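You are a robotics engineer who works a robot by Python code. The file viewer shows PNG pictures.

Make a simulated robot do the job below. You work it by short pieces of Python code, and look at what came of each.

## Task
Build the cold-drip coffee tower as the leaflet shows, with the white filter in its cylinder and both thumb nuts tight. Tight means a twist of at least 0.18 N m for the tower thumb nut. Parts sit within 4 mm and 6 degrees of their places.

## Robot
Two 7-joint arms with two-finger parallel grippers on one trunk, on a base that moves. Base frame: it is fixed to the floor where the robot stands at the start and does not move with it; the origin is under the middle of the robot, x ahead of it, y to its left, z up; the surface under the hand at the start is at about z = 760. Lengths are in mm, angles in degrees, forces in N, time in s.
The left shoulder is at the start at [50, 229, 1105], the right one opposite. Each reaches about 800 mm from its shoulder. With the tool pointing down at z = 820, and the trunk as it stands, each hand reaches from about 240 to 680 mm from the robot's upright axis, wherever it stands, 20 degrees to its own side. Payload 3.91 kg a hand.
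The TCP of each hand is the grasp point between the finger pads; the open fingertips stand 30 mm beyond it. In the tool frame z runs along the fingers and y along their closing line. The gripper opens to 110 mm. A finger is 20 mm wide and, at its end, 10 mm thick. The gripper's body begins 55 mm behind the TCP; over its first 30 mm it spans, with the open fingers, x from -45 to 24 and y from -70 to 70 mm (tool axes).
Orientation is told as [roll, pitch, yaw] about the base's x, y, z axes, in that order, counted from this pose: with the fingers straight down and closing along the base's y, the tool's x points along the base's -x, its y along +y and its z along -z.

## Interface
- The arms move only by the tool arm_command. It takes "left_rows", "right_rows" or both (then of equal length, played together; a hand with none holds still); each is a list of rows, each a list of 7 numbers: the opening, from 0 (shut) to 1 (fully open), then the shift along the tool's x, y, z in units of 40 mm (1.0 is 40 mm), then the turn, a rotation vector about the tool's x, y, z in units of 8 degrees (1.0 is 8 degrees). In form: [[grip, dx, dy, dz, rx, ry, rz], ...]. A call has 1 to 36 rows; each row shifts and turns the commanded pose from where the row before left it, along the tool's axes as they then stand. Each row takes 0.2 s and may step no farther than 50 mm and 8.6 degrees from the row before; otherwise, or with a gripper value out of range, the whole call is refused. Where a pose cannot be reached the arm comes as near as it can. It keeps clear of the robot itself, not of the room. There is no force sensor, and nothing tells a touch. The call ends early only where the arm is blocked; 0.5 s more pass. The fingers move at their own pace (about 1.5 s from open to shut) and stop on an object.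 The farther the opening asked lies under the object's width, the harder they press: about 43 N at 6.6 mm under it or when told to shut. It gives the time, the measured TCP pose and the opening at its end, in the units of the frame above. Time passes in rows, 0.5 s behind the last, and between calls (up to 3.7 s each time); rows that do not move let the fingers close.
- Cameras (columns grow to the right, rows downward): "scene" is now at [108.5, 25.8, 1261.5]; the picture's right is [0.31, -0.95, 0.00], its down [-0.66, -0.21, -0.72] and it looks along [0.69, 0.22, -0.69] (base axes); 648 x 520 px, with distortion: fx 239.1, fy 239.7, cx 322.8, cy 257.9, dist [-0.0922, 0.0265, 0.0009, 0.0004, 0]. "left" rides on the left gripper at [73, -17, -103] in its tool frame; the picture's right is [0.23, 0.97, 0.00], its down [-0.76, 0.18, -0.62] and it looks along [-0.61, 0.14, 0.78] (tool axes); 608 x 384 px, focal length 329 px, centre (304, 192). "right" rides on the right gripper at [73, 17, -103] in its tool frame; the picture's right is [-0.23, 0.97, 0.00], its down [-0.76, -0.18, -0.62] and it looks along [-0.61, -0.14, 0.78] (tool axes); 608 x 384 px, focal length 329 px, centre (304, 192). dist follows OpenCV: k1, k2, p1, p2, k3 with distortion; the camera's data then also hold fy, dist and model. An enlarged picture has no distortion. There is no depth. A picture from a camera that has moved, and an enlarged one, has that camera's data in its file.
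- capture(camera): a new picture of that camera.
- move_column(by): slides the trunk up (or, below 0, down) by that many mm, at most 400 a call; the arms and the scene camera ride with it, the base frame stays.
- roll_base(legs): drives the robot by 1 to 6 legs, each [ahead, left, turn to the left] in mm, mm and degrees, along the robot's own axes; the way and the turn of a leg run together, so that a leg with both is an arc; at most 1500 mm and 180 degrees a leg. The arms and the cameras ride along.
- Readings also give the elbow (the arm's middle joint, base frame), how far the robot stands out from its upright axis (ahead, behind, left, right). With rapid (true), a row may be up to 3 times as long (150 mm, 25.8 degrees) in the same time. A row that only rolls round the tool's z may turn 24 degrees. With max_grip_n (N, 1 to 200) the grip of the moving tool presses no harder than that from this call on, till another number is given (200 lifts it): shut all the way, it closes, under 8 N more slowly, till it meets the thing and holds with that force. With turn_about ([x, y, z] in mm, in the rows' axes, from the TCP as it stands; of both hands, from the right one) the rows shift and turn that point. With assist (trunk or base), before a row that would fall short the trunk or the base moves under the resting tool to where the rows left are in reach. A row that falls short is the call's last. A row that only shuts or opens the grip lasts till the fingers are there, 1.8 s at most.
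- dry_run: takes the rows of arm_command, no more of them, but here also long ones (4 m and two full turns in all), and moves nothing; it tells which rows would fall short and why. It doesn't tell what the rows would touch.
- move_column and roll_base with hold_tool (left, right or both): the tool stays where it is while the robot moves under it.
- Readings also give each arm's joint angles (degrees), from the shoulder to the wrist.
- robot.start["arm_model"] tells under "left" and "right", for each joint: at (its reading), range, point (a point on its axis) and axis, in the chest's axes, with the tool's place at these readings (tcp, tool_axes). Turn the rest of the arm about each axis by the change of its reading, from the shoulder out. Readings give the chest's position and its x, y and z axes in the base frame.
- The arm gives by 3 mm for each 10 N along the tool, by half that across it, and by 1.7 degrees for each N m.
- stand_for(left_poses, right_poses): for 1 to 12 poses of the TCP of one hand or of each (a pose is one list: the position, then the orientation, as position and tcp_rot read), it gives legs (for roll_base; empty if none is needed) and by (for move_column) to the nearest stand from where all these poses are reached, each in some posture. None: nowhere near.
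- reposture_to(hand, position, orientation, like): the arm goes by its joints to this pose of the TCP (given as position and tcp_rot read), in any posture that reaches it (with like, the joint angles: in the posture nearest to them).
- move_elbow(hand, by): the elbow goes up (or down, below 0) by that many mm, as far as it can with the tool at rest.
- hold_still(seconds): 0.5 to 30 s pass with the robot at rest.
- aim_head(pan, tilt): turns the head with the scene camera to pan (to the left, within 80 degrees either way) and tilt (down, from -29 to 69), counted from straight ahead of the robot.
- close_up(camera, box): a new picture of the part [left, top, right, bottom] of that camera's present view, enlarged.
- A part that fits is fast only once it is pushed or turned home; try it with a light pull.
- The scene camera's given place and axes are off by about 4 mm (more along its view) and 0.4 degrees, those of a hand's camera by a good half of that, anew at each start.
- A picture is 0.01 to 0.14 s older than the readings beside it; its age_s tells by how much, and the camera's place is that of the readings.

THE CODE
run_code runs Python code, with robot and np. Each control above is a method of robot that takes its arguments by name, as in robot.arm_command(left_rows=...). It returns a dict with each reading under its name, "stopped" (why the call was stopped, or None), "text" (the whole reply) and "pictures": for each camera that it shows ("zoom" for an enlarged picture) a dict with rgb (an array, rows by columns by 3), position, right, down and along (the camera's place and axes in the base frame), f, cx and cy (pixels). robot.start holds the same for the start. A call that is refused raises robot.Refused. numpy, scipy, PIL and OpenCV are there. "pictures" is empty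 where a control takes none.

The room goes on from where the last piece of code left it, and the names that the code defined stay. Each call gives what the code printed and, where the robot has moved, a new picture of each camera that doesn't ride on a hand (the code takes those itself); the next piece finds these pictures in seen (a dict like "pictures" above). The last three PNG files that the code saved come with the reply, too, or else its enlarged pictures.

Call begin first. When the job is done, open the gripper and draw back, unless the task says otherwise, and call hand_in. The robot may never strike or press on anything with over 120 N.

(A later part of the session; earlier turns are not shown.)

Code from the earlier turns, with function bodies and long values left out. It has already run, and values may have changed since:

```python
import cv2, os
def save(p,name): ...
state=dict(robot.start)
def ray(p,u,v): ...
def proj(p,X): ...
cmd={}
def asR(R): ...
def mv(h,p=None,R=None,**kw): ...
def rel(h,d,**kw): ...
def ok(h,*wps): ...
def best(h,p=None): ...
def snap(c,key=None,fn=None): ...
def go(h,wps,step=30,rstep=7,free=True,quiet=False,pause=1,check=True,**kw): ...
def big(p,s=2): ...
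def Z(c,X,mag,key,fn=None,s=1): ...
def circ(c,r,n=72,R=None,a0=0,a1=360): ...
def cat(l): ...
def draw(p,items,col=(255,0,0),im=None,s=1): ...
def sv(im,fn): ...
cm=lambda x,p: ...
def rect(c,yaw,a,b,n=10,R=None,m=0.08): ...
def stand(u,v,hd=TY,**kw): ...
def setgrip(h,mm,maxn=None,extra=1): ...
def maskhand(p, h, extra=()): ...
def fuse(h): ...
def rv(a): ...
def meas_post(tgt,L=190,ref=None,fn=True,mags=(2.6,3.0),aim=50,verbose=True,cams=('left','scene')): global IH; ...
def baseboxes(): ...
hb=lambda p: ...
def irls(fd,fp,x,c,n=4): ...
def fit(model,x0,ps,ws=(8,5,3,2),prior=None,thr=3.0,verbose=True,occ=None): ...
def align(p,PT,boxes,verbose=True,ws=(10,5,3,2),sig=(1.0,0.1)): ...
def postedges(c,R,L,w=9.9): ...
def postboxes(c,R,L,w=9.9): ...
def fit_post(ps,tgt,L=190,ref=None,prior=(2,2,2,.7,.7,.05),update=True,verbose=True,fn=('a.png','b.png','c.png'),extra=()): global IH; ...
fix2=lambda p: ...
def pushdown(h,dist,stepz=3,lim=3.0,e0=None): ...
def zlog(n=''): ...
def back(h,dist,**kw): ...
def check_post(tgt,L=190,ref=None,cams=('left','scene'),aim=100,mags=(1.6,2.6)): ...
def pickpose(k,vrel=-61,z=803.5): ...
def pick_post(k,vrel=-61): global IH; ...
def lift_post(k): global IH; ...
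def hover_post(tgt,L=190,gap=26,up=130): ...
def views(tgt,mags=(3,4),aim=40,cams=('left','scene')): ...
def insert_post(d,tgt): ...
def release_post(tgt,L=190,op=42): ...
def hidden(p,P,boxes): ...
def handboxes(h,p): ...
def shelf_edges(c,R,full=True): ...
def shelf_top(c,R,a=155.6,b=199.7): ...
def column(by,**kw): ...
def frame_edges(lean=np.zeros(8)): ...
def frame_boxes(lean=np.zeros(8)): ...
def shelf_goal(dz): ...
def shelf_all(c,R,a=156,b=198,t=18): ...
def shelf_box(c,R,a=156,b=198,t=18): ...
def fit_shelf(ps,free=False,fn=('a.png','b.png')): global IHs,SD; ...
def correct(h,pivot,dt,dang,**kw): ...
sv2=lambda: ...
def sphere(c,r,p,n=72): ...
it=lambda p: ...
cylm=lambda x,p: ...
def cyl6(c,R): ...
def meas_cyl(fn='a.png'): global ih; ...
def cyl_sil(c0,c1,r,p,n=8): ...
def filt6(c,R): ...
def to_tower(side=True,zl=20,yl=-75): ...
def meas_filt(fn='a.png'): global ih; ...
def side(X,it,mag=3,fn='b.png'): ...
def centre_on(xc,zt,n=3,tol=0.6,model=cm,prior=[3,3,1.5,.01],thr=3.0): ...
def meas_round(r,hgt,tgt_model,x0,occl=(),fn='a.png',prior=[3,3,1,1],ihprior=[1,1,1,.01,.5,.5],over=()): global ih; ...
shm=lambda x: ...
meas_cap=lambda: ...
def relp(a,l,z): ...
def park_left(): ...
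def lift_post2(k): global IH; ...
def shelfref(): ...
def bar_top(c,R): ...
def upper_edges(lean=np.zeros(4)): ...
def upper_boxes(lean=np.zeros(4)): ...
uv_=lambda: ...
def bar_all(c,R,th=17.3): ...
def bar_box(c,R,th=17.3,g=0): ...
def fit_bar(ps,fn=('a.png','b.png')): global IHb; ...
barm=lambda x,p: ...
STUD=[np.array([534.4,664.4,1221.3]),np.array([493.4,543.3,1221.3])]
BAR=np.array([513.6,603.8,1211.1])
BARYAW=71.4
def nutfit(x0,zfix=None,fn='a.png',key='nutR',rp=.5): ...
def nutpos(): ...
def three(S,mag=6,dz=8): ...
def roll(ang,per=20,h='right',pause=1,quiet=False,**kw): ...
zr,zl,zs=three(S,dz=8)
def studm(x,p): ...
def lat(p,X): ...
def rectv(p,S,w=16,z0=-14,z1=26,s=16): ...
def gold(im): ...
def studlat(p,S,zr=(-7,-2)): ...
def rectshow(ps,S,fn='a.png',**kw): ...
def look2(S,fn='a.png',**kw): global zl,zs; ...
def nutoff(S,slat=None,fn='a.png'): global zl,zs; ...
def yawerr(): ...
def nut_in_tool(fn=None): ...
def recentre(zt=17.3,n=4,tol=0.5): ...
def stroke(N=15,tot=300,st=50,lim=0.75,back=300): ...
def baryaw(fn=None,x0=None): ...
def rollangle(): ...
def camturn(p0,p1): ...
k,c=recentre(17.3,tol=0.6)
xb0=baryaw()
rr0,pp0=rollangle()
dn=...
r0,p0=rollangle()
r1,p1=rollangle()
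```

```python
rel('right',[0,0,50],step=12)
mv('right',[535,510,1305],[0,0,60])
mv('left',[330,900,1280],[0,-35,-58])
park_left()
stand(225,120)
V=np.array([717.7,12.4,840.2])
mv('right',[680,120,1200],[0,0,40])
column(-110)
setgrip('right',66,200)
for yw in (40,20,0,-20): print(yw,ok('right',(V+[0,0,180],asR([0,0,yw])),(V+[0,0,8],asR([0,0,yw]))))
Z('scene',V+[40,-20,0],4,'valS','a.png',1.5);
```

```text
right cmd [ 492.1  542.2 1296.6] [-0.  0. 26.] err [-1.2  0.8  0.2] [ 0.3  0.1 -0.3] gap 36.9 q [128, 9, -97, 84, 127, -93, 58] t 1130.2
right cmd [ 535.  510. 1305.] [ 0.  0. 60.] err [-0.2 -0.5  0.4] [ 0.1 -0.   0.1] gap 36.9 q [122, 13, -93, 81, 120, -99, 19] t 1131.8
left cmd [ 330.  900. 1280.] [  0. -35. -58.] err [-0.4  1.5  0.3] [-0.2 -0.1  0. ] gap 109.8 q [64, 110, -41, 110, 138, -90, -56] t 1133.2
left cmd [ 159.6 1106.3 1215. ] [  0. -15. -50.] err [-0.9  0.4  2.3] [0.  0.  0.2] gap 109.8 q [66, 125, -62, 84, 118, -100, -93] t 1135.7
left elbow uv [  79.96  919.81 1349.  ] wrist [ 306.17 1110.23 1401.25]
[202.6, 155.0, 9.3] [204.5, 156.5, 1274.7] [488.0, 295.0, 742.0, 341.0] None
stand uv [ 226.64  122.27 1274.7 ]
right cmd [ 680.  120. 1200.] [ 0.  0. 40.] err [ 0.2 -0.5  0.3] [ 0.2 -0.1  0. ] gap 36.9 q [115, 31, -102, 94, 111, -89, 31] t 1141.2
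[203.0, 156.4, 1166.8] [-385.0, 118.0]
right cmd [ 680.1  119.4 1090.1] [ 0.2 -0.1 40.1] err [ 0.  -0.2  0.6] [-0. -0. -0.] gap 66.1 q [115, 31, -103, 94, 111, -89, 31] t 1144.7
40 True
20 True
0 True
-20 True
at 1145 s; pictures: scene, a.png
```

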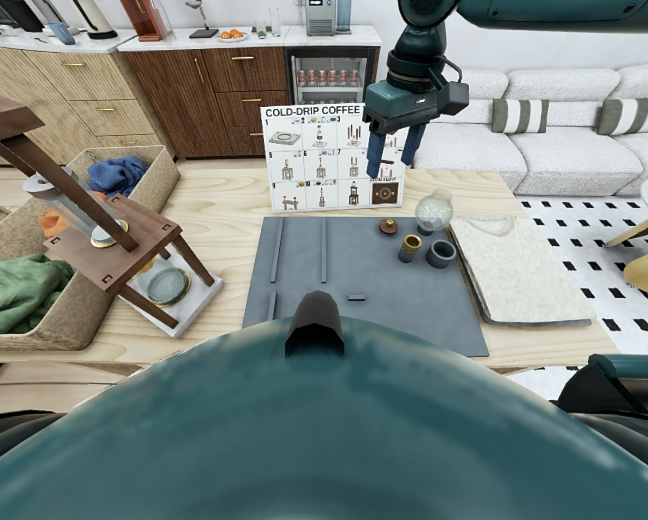

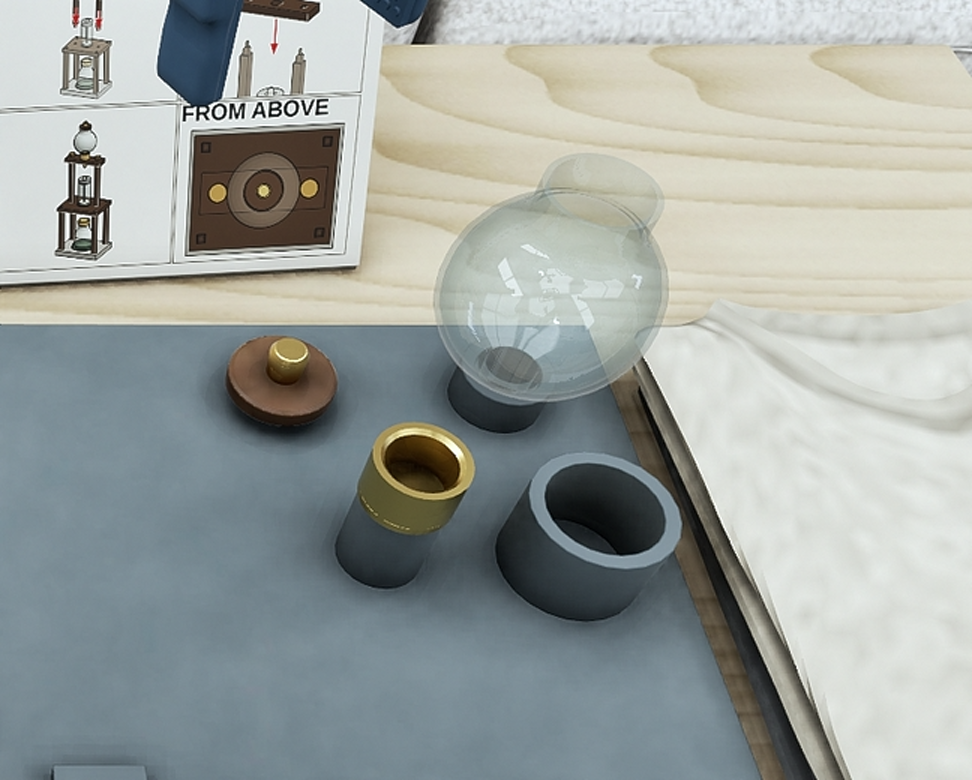

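```python
go('right',[(V+[0,0,180],[0,0,0]),(V+[0,0,60],None)],step=25)
z=Z('right',V-[0,0,10],2.5,'valR',None,1.5); zs_=Z('scene',V-[0,0,20],6,'valS',None,1.5)
xv=fit(cm,np.r_[V,21.5],[z,zs_],prior=[3,3,3,1],ws=(16,8,4,3))
its=[circ(xv[:3],xv[3],48),circ(xv[:3]-[0,0,26],xv[3],48),circ(xv[:3],16,24)]
sv(draw(z,its),'a.png'); sv(draw(zs_,its),'b.png')
```

```text
right cmd [717.7  12.4 900.2] [0. 0. 0.] err [ 2.3 -0.2  1.5] [-0.2  0.  -0.1] gap 66.1 q [99, 43, -117, 95, 95, -70, 59] t 1147.4
fit [718.67  11.57 839.12  22.19] n [72, 72] med 0.38 inl 0.83
at 1147 s; pictures: scene, a.png, b.png
```

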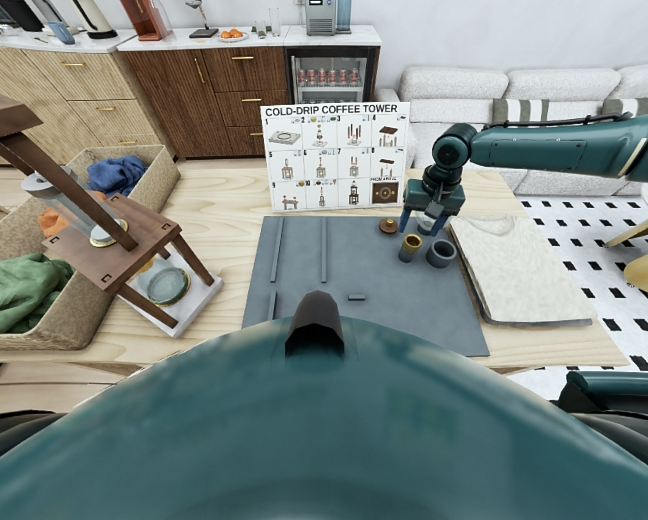

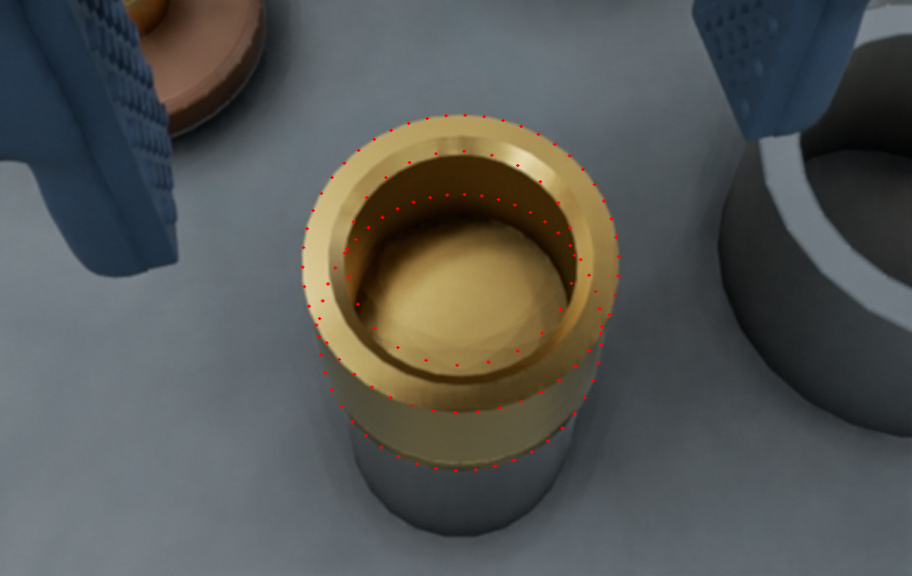

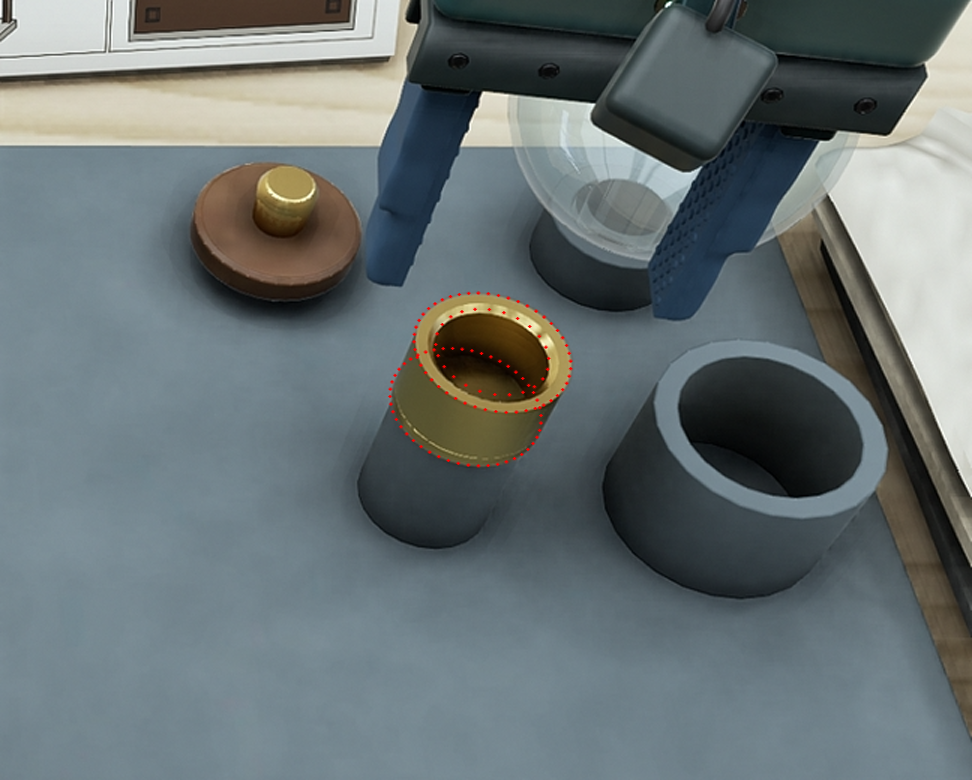

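```python
def rim_in_tool(k0,r,mag=2.5,fn=None,ws=(24,12,6,4),zp=2,thr=2.0):
    t,R=best('right'); z=Z('right',t+R@k0,mag,'rimR',None,1.5); t,R=z['tool']
    x=fit(cm,np.r_[t+R@k0,r],[z],prior=[3,3,zp,.01],ws=ws,thr=thr,verbose=False); k=R.T@(x[:3]-t)
    if fn: sv(draw(z,[circ(x[:3],x[3],36)]),fn)
    return k,x[:3]
def centre_rim(c,r,zt,n=4,tol=0.5,**kw):
    for i in range(n):
        t,R=best('right'); k,c=rim_in_tool(R.T@(c-t),r,fn='a.png',**kw); print('  rim in tool',k.round(2),c.round(1))
        if abs(k[1])<tol and abs(k[0])<1.0 and abs(k[2]-zt)<1.0: break
        rel('right',cmd['right'][1]@(k-[0,0,zt])*0.6,free=False,pause=2,quiet=True)
    return k,c
mv('right',xv[:3]+[0,0,35],step=12)
mv('right',xv[:3]+[0,0,10.5],step=6)
k,c=centre_rim(xv[:3],22.1,10)
setgrip('right',50,25,0); setgrip('right',0,25,1)
k,c=rim_in_tool(k,22.1); print(k,c)
rel('right',[0,0,12],step=3,free=False); print(rim_in_tool(k,22.1))
Z('scene',V-[0,0,15],6,'valS','b.png',1.5);
```

```text
right cmd [718.7  11.6 874.1] [-0.1  0.  -0.1] err [-0.9  0.8 -0.5] [-0.1  0.  -0.1] gap 66.1 q [97, 42, -118, 94, 94, -66, 60] t 1148.5
right cmd [718.7  11.6 849.6] [-0.1  0.  -0.1] err [-1.1 -1.6 -0.5] [-0.1  0.  -0.1] gap 66.1 q [94, 42, -119, 92, 92, -64, 60] t 1149.8
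  rim in tool [-0.07  1.64  9.79] [718.   11.4 839.2]
  rim in tool [-0.2   0.61  9.81] [718.3  12.4 839.5]
  rim in tool [-0.28  0.6   9.77] [718.3  12.4 839.5]
  rim in tool [-0.45 -0.39 10.91] [717.9  11.9 839. ]
right cmd [718.7  12.8 849.8] [-0.2  0.  -0.1] err [-0.1 -0.3  0.7] [ 0.  -0.  -0.1] gap 49.8 q [94, 41, -118, 92, 92, -64, 60] t 1152.8
right cmd [718.7  12.8 849.8] [-0.2  0.  -0.1] err [-0.2 -0.2  0.7] [ 0.  -0.  -0.1] gap 43.3 q [94, 41, -118, 92, 92, -64, 60] t 1153.8
[ 0.44 -0.2  10.97] [718.02  12.27 839.55]
right cmd [718.7  12.8 861.8] [-0.2  0.  -0.1] err [-0.1  0.5 -0.6] [ 0.   0.  -0.1] gap 43.3 q [95, 42, -118, 93, 92, -65, 60] t 1155.1
(array([ 0.45, -0.2 , 10.95]), array([717.93,  12.93, 850.08]))
at 1155 s; pictures: scene, a.png, b.png
```

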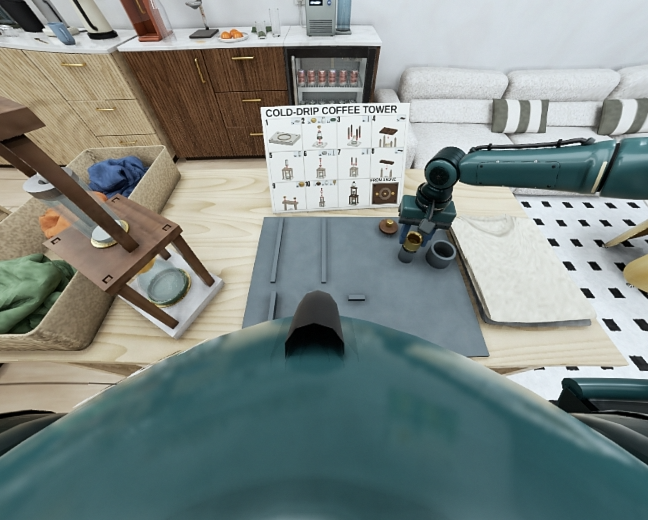

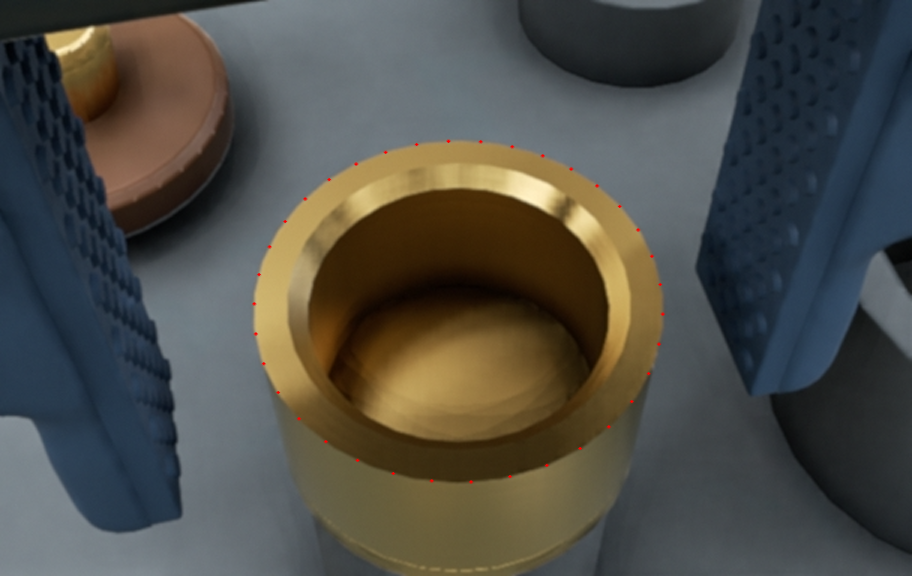

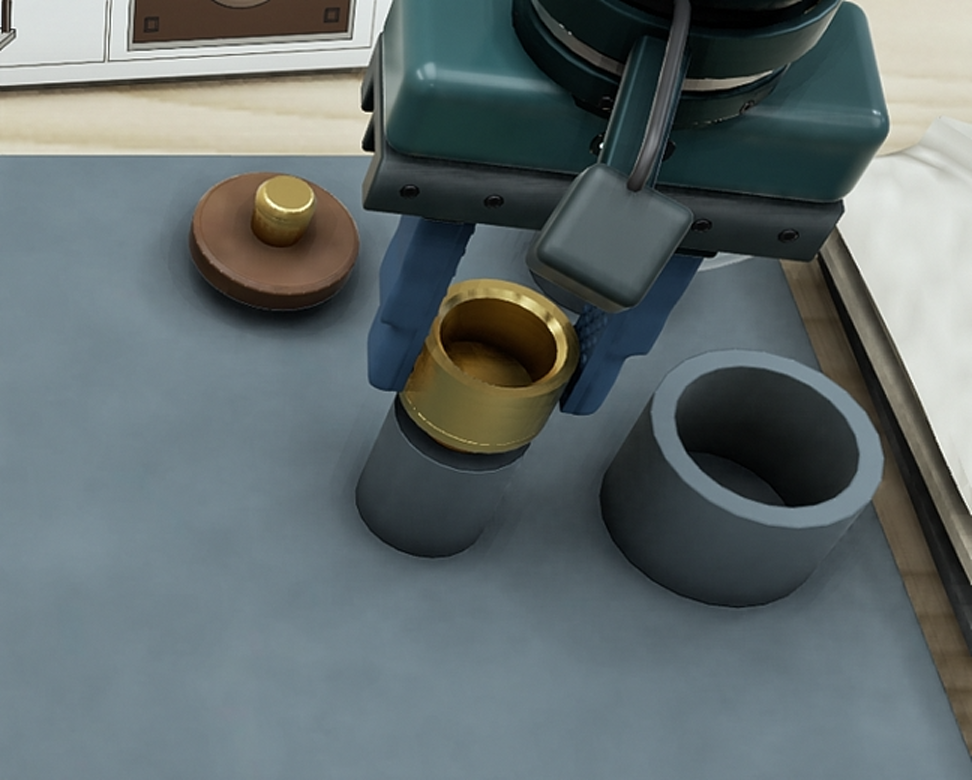

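```python
IHv=k.copy()
rel('right',[0,0,55],step=8)
go('right',[(cmd['right'][0]+[0,0,100],None),([640,170,1205],[0,0,40])],step=30)
column(110)
print(cmd['right'][0],state['right_joint angles'])
t,R=best('right'); c=t+R@IHv
z=Z('scene',c-[0,0,25],5,'valS',None,1.5); rectshow([z],c,'a.png',w=30,z0=-80,z1=10,s=10); sv(z['rgb'],'b.png')
```

```text
right cmd [718.7  12.8 916.8] [-0.2  0.  -0.1] err [ 0.4  0.1 -0.5] [ 0.  -0.1 -0.1] gap 43.3 q [102, 44, -117, 96, 97, -71, 59] t 1156.9
right cmd [ 640.  170. 1205.] [ 0.  0. 40.] err [-0.7 -0.2  0.2] [-0.1 -0.  -0. ] gap 43.3 q [124, 21, -94, 84, 121, -101, 35] t 1160.1
[203.9, 157.2, 1275.7] [-495.0, 8.0]
[ 640.16  169.35 1316.07] [124.8, 20.7, -95.1, 84.8, 121.8, -100.2, 35.2]
at 1163 s; pictures: scene, a.png, b.png
```

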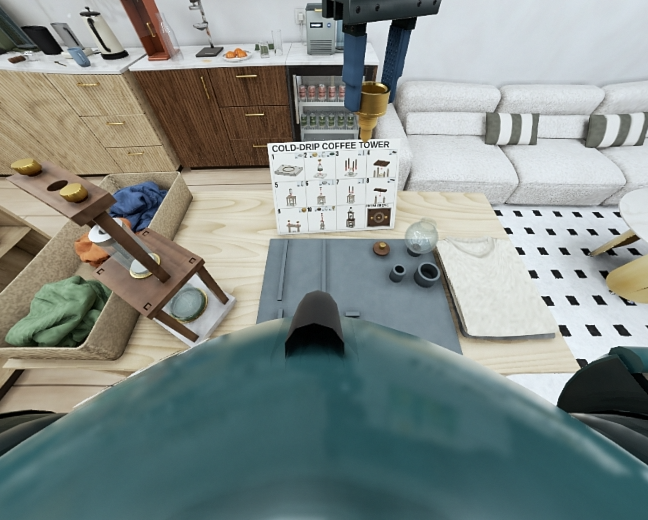

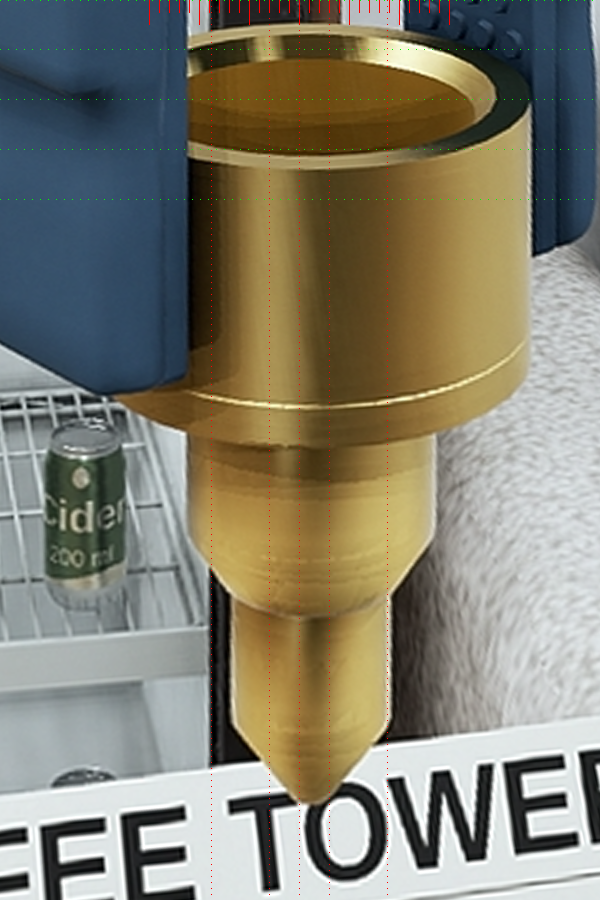

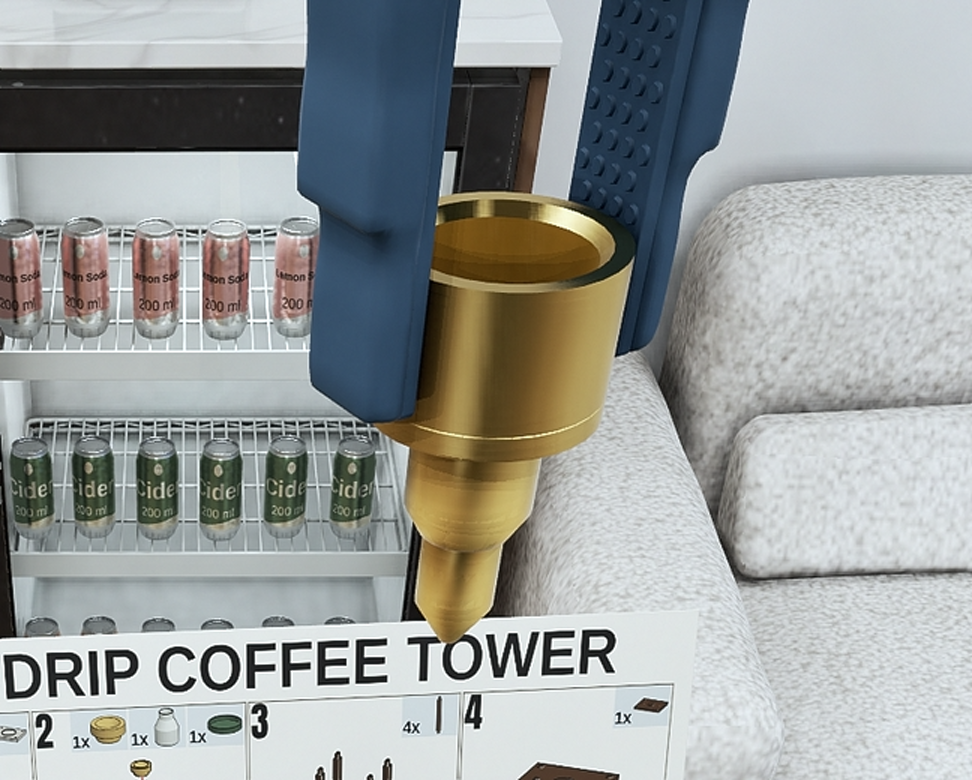

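```python
stand(180,430)
mv('left',[330,900,1280],[0,-35,-58])
mv('left',[375,770,1270],[0,-50,-65])
BAR=np.array([513.4,603.2,1211.1]); BARYAW=71.1
mv('right',[560,560,1318],[0,0,50],step=20)
mv('right',BAR+[0,0,11+70+14],[0,0,50],step=15)
def lookv(S,fn='a.png',mag=4.5,**kw):
    global zl,zs
    zl=Z('left',S+[0,0,25],mag*0.8,'leftN',None,1.5); zs=Z('scene',S+[0,0,25],mag,'sceneN',None,1.5)
    rectshow([zl,zs],S,fn,**kw); print('lat',lat(zl,S).round(2),lat(zs,S).round(2))
lookv(BAR,w=30,z0=-20,z1=70,s=10); sv(zs['rgb'],'b.png')
p=snap('right'); save(big(p,2),'c.png')
```

```text
[109.8, 448.5, 9.6] [110.9, 448.8, 1275.0] [481.0, 295.0, 743.0, 382.0] None
stand uv [ 180.34  425.67 1275.  ]
left cmd [ 330.  900. 1280.] [  0. -35. -58.] err [ 1.3 -1.1  0.7] [ 0.1  0.  -0. ] gap 109.8 q [66, 110, -42, 111, 137, -91, -54] t 1169.4
left cmd [ 375.  770. 1270.] [  0. -50. -65.] err [-1.8  0.9  0.4] [ 0.  -0.1  0.1] gap 109.8 q [67, 101, -45, 126, 143, -70, -47] t 1171.1
right cmd [ 560.  560. 1318.] [ 0.  0. 50.] err [-0.5 -0.2  1. ] [ 0.1  0.2 -0. ] gap 43.3 q [122, 2, -94, 63, 120, -102, 23] t 1172.8
right cmd [ 513.4  603.2 1306.1] [ 0.  0. 50.] err [ 0.2  1.6 -0.8] [-0.1  0.1 -0.1] gap 43.3 q [122, -4, -92, 65, 121, -100, 31] t 1174.2
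lat [-0.8 -0.6  0. ] [ 0.43 -0.91  0.  ]
at 1174 s; pictures: scene, a.png, b.png, c.png
```

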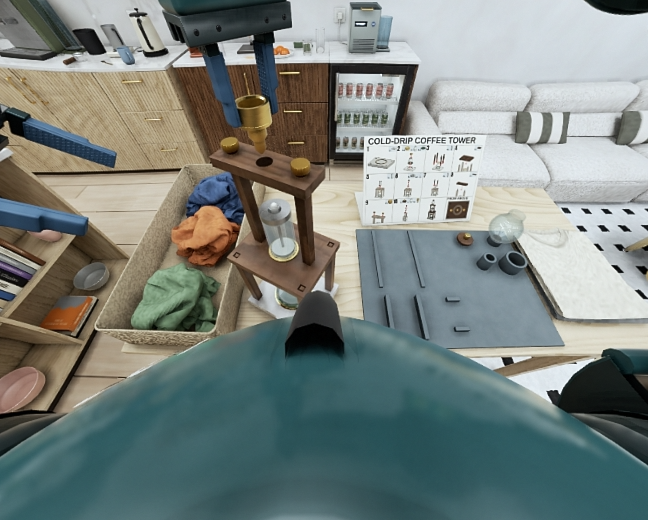

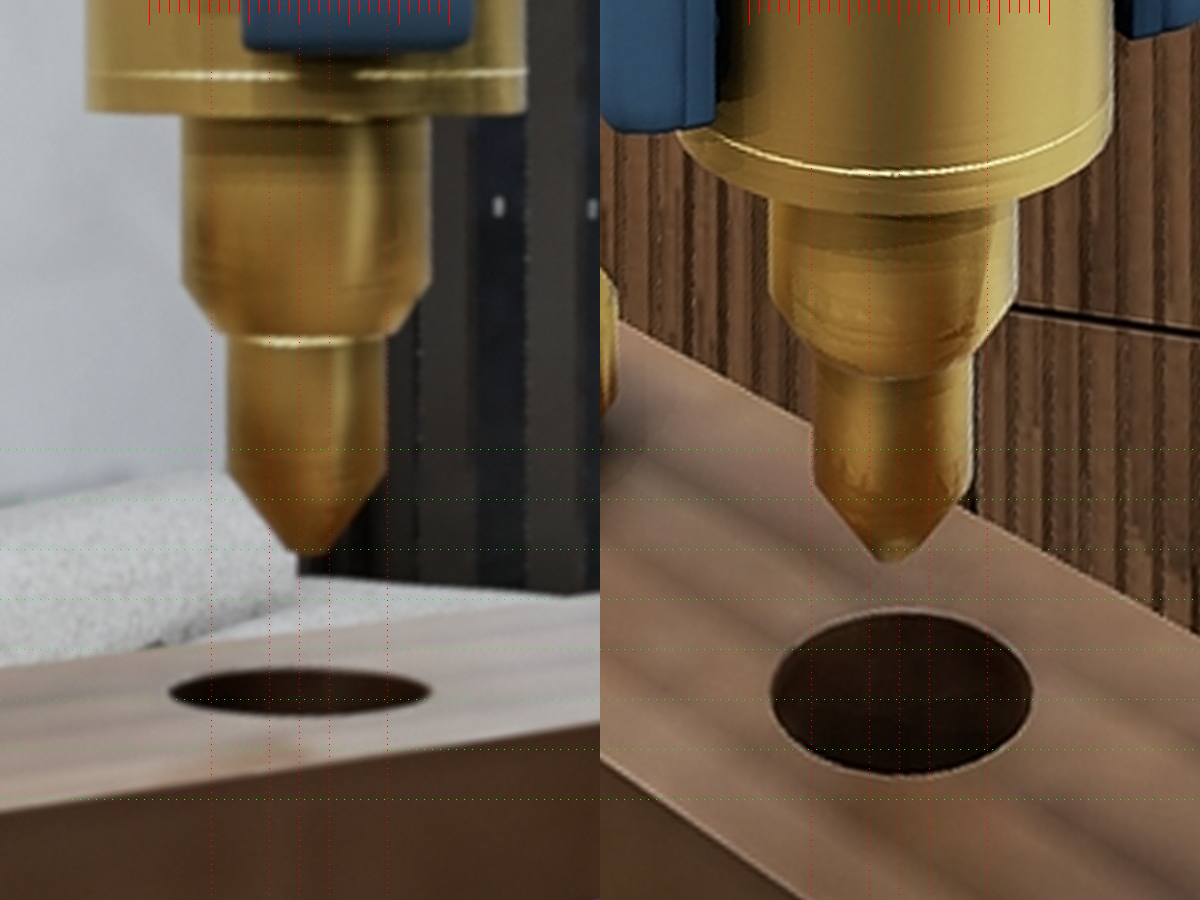

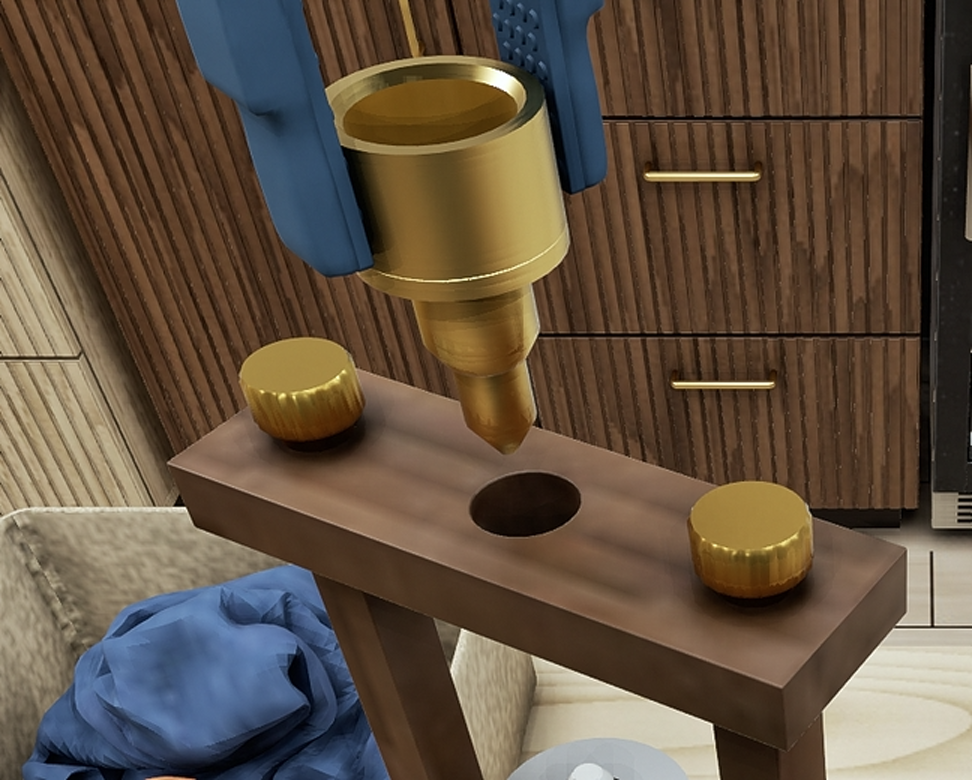

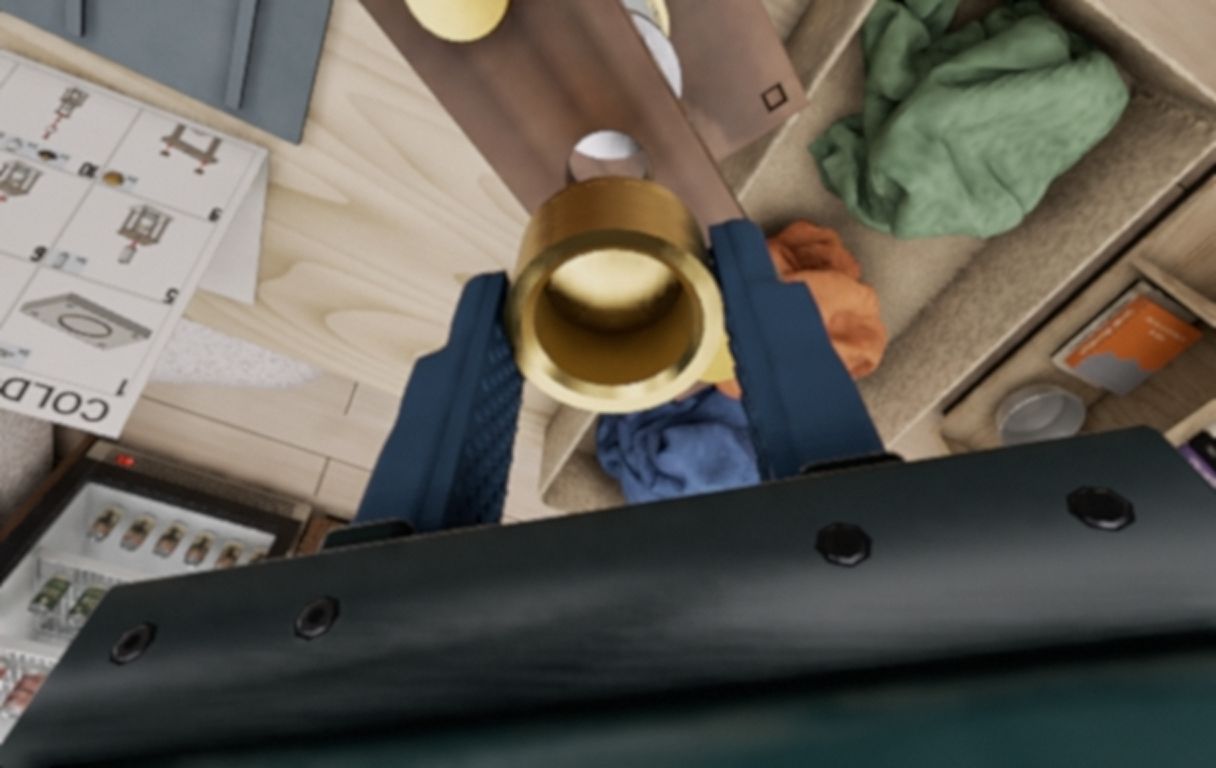

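```python
rel('right',[0.9,-0.3,-33],step=6,pause=2)
lookv(BAR,w=30,z0=-20,z1=70,s=10)
```

```text
right cmd [ 514.4  603.5 1272.8] [ 0.   0.1 50. ] err [-0.4  1.5 -1.1] [ 0.   0.1 -0.1] gap 43.3 q [119, -3, -94, 69, 120, -95, 32] t 1175.9
lat [-0.8 -0.6  0. ] [ 0.43 -0.9   0.  ]
at 1176 s; pictures: scene, a.png
```

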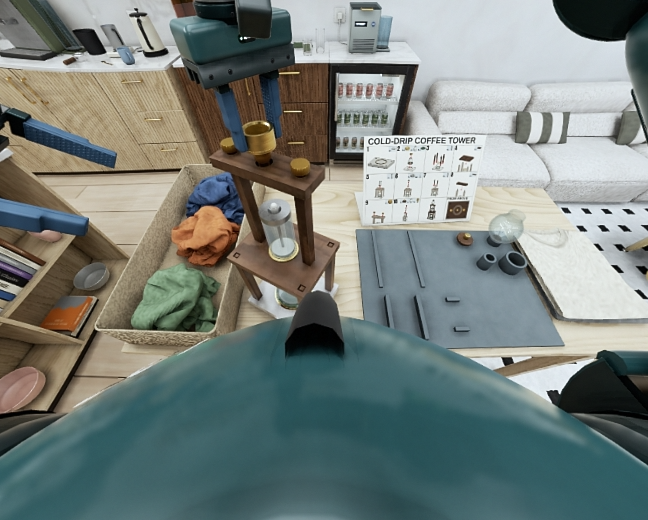

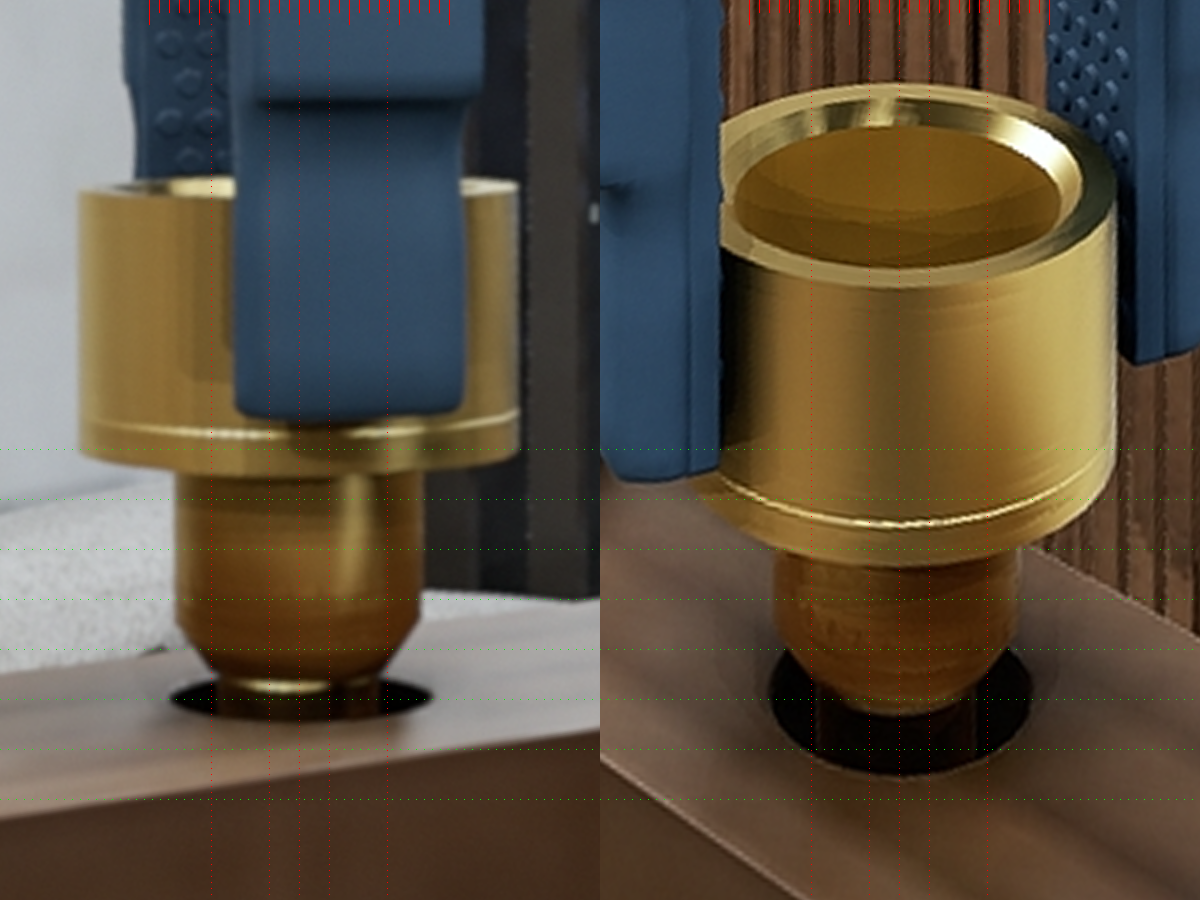

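```python
rel('right',[0,-0.3,0],free=False,quiet=True)
dn=pushdown('right',30,stepz=3,lim=2.6,e0=0)
lookv(BAR,w=30,z0=-35,z1=55,s=10)
```

```text
down 3.0 err [ 0.9  0.6 -0.6] [ 0.   0.1 -0.1]
down 6.0 err [ 0.4 -0.5 -0.2] [-0.  0. -0.]
down 9.0 err [0.2 0.2 0.9] [ 0.1  0.1 -0. ]
down 12.0 err [-0.1  0.2 -0. ] [-0.1  0.1 -0. ]
down 15.0 err [ 0.5  0.3 -0.8] [ 0.  0. -0.]
down 18.0 err [ 0.6 -0.1 -0.7] [0.  0.1 0. ]
down 21.0 err [ 1.5  0.6 -0.4] [ 0.1  0.1 -0.1]
down 24.0 err [ 0.2  0.  -0.3] [ 0.1  0.  -0. ]
down 27.0 err [0.6 0.6 2.1] [ 0.1 -0.1 -0. ]
down 30.0 err [-0.2 -0.5  4.8] [ 0.  -0.2 -0.1]
lat [-0.8  -0.61  0.  ] [ 0.43 -0.91  0.  ]
at 1185 s; pictures: scene, a.png
```

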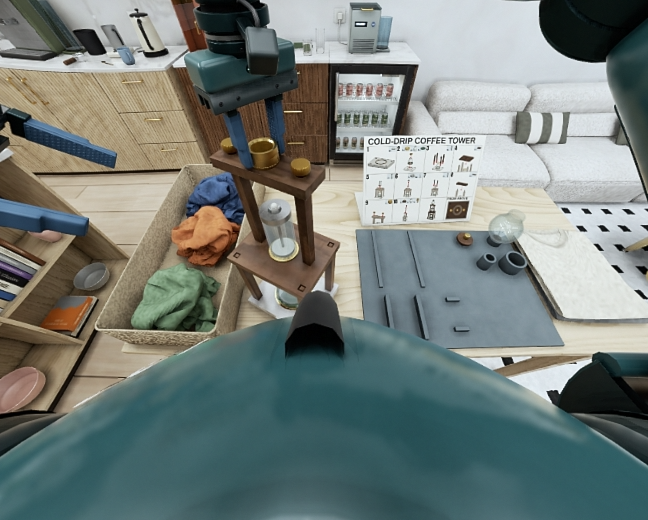

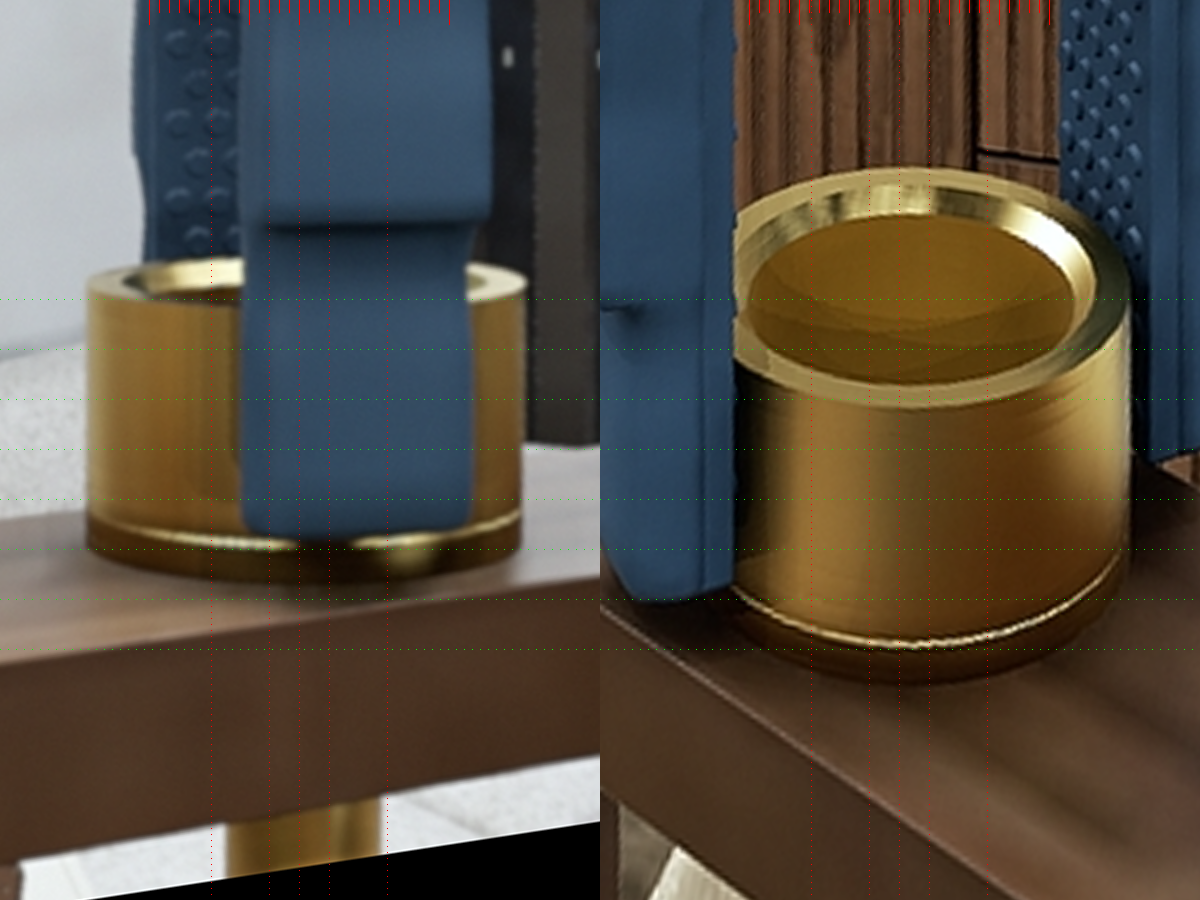

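```python
rel('right',[0,0,3.8],free=False,step=2)
setgrip('right',62,200)
rel('right',[0,0,50],step=12)
t,R=best('right'); k,c=rim_in_tool(R.T@(BAR+[0,0,26]-t),22.1,fn='a.png'); print('valve rim',c); VR=c.copy()
zs=Z('scene',BAR,3.5,'barS','b.png',1.5)
for zz in (1360,1395,1410,1430):
    for yw in (50,0):
        print(zz,yw,ok('right',([513.5,603.4,zz],asR([0,0,yw]))))
```

```text
right cmd [ 514.2  603.7 1246.3] [ 0.   0.1 50. ] err [-1.1 -1.2  0.9] [-0.  -0.3 -0. ] gap 43.3 q [117, -2, -95, 73, 117, -93, 34] t 1185.2
right cmd [ 514.2  603.7 1246.3] [ 0.   0.1 50. ] err [-1.  -0.6 -0.1] [ 0.  -0.2 -0.1] gap 62.2 q [117, -2, -95, 73, 117, -92, 34] t 1186.2
right cmd [ 514.2  603.7 1296.3] [ 0.   0.1 50. ] err [ 0.7 -0.1  0.4] [ 0.  -0.3 -0. ] gap 62.2 q [121, -4, -92, 66, 120, -98, 31] t 1187.8
valve rim [ 514.23  603.27 1236.43]
1360 50 True
1360 0 True
1395 50 True
1395 0 True
1410 50 True
1410 0 True
1430 50 True
1430 0 True
at 1188 s; pictures: scene, a.png, b.png
```

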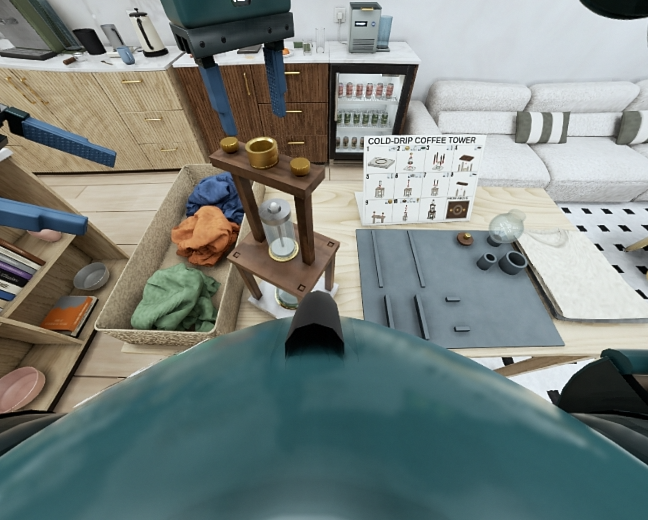

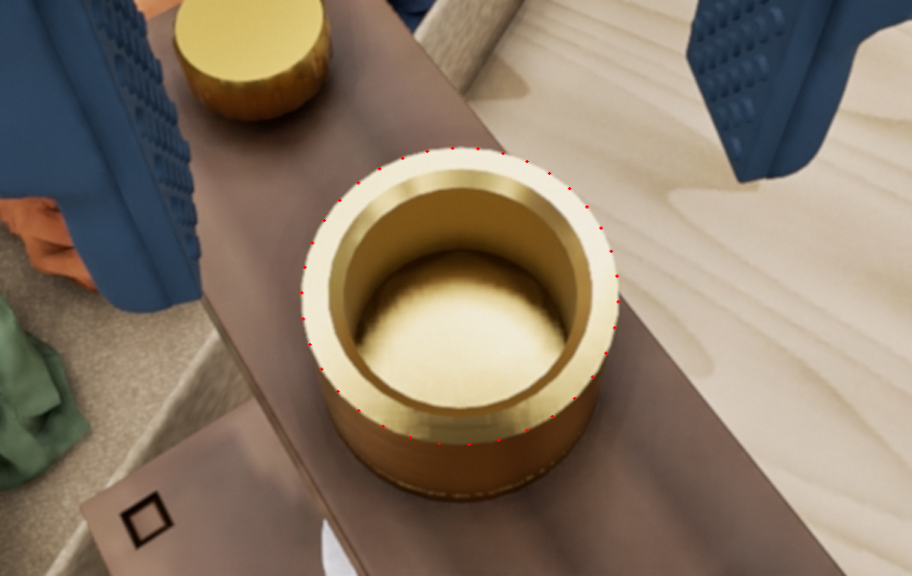

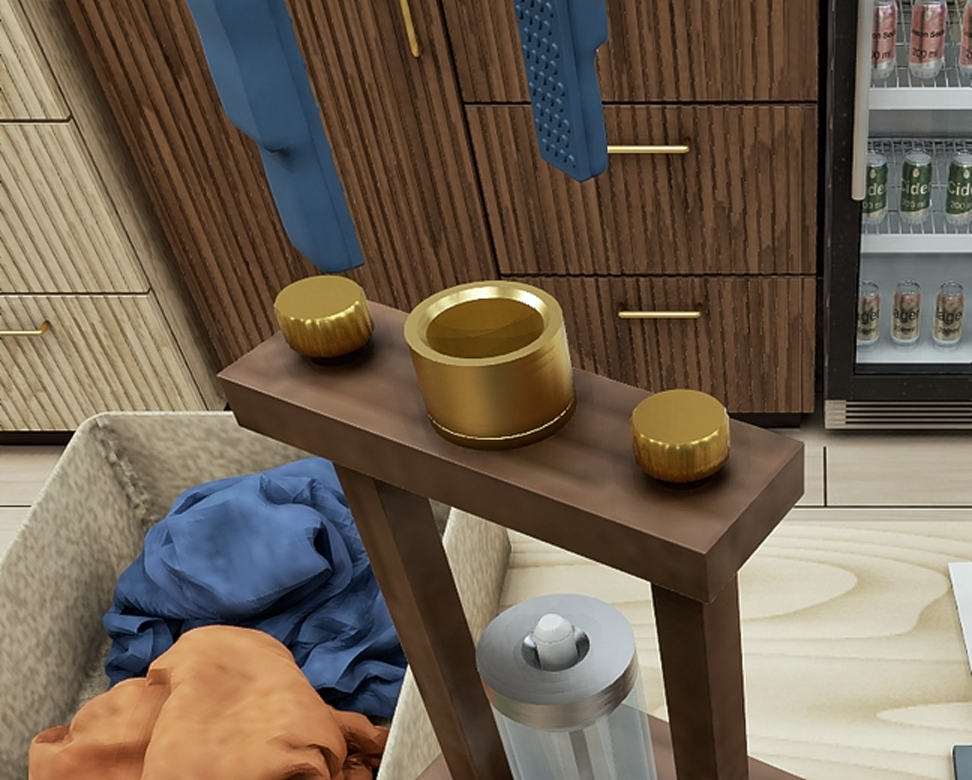

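```python
mv('right',[513.5,603.4,1410],[0,0,30],step=20)
print(state['chest position'])
mv('right',[540,480,1410],[0,0,30],step=20)
mv('right',[540,480,1310],[0,0,30],step=20)
mv('left',[330,900,1280],[0,-35,-58])
park_left()
stand(255,70)
G=np.array([827.5,-50.9,905.])
mv('right',[740,30,1220],[0,0,20])
column(-110)
setgrip('right',72,200)
for yw in (40,20,0,-20): print(yw,ok('right',(G+[0,0,150],asR([0,0,yw])),(G+[0,0,15],asR([0,0,yw]))))
zg=Z('scene',G-[0,0,60],6,'globeS','a.png',1.5);
```

```text
right cmd [ 513.5  603.4 1410. ] [ 0.  0. 30.] err [-0.3  0.3 -0.9] [0.1 0.  0.1] gap 62.2 q [131, -12, -90, 41, 125, -113, 40] t 1189.3
[111.0, 449.1, 1274.2]
right cmd [ 540.  480. 1410.] [ 0.  0. 30.] err [ 2.5  0.6 -0. ] [ 0.1 -0.   0.2] gap 62.2 q [134, 11, -96, 65, 129, -110, 38] t 1191.2
right cmd [ 540.  480. 1310.] [ 0.  0. 30.] err [ 0.2 -0.7  0.3] [ 0.1 -0.1  0.1] gap 62.2 q [127, 18, -98, 84, 124, -97, 45] t 1192.7
left cmd [ 330.  900. 1280.] [  0. -35. -58.] err [ 0.3  0.9 -0.9] [-0.  -0.1 -0.1] gap 109.8 q [66, 110, -43, 111, 137, -91, -55] t 1194.3
left cmd [ 162.6 1106.6 1214.6] [  0. -15. -50.] err [ 0.5  0.  -0.7] [ 0.1 -0.   0. ] gap 109.8 q [67, 124, -62, 85, 117, -100, -92] t 1196.8
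left elbow uv [  83.29  920.39 1343.5 ] wrist [ 310.5  1109.38 1398.05]
[240.7, 98.3, 9.3] [240.4, 99.9, 1275.0] [476.0, 295.0, 743.0, 368.0] None
stand uv [ 253.15   60.71 1275.  ]
right cmd [ 740.   30. 1220.] [ 0.  0. 20.] err [-0.3 -0.1 -1.8] [0.3 0.1 0.1] gap 62.2 q [119, 33, -107, 90, 114, -90, 43] t 1203.0
[240.9, 98.6, 1167.8] [-385.0, 118.0]
right cmd [ 739.7   29.1 1108.9] [ 0.2 -0.  20.2] err [0. 0. 0.] [0. 0. 0.] gap 72.5 q [119, 33, -108, 90, 115, -89, 43] t 1206.2
40 True
20 True
0 True
-20 True
at 1206 s; pictures: scene, a.png
```

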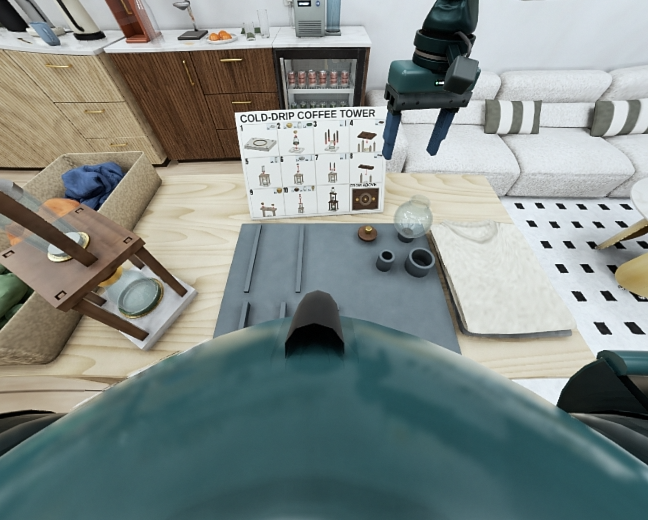

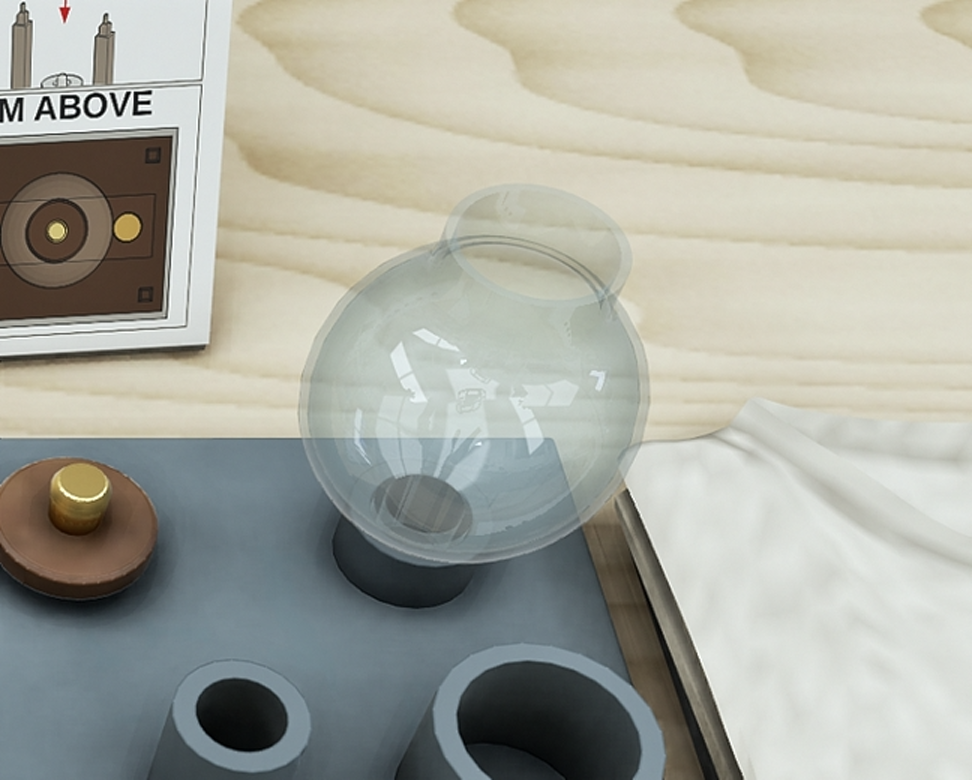

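```python
go('right',[(G+[0,0,150],[0,0,20]),(G+[0,0,85],None)],step=20)
zr=Z('right',G-[0,0,30],1.5,'globeR',None,1.5)
gm=lambda x,p: cat([sphere(x[:3],x[3],p,90),circ([x[6],x[7],x[4]],x[5],60)])
xg=fit(gm,[827.5,-50.9,843.3,50.5,905,25,827.5,-50.9],[zr,zg],ws=(16,10,6,3),prior=[3,3,3,2,3,2,3,3],thr=1.2)
sv(draw(zr,[gm(xg,zr)]),'a.png'); sv(draw(zg,[gm(xg,zg)]),'b.png'); sv(zr['rgb'],'c.png')
```

```text
right cmd [827.5 -50.9 990. ] [ 0.  0. 20.] err [-0.8 -1.   0.4] [-0.2 -0.1 -0.3] gap 72.5 q [106, 37, -113, 76, 105, -80, 25] t 1208.8
fit [829.26 -51.53 841.78  50.98 905.98  24.42 827.51 -51.39] n [116, 142] med 0.73 inl 0.6
at 1209 s; pictures: scene, a.png, b.png, c.png
```

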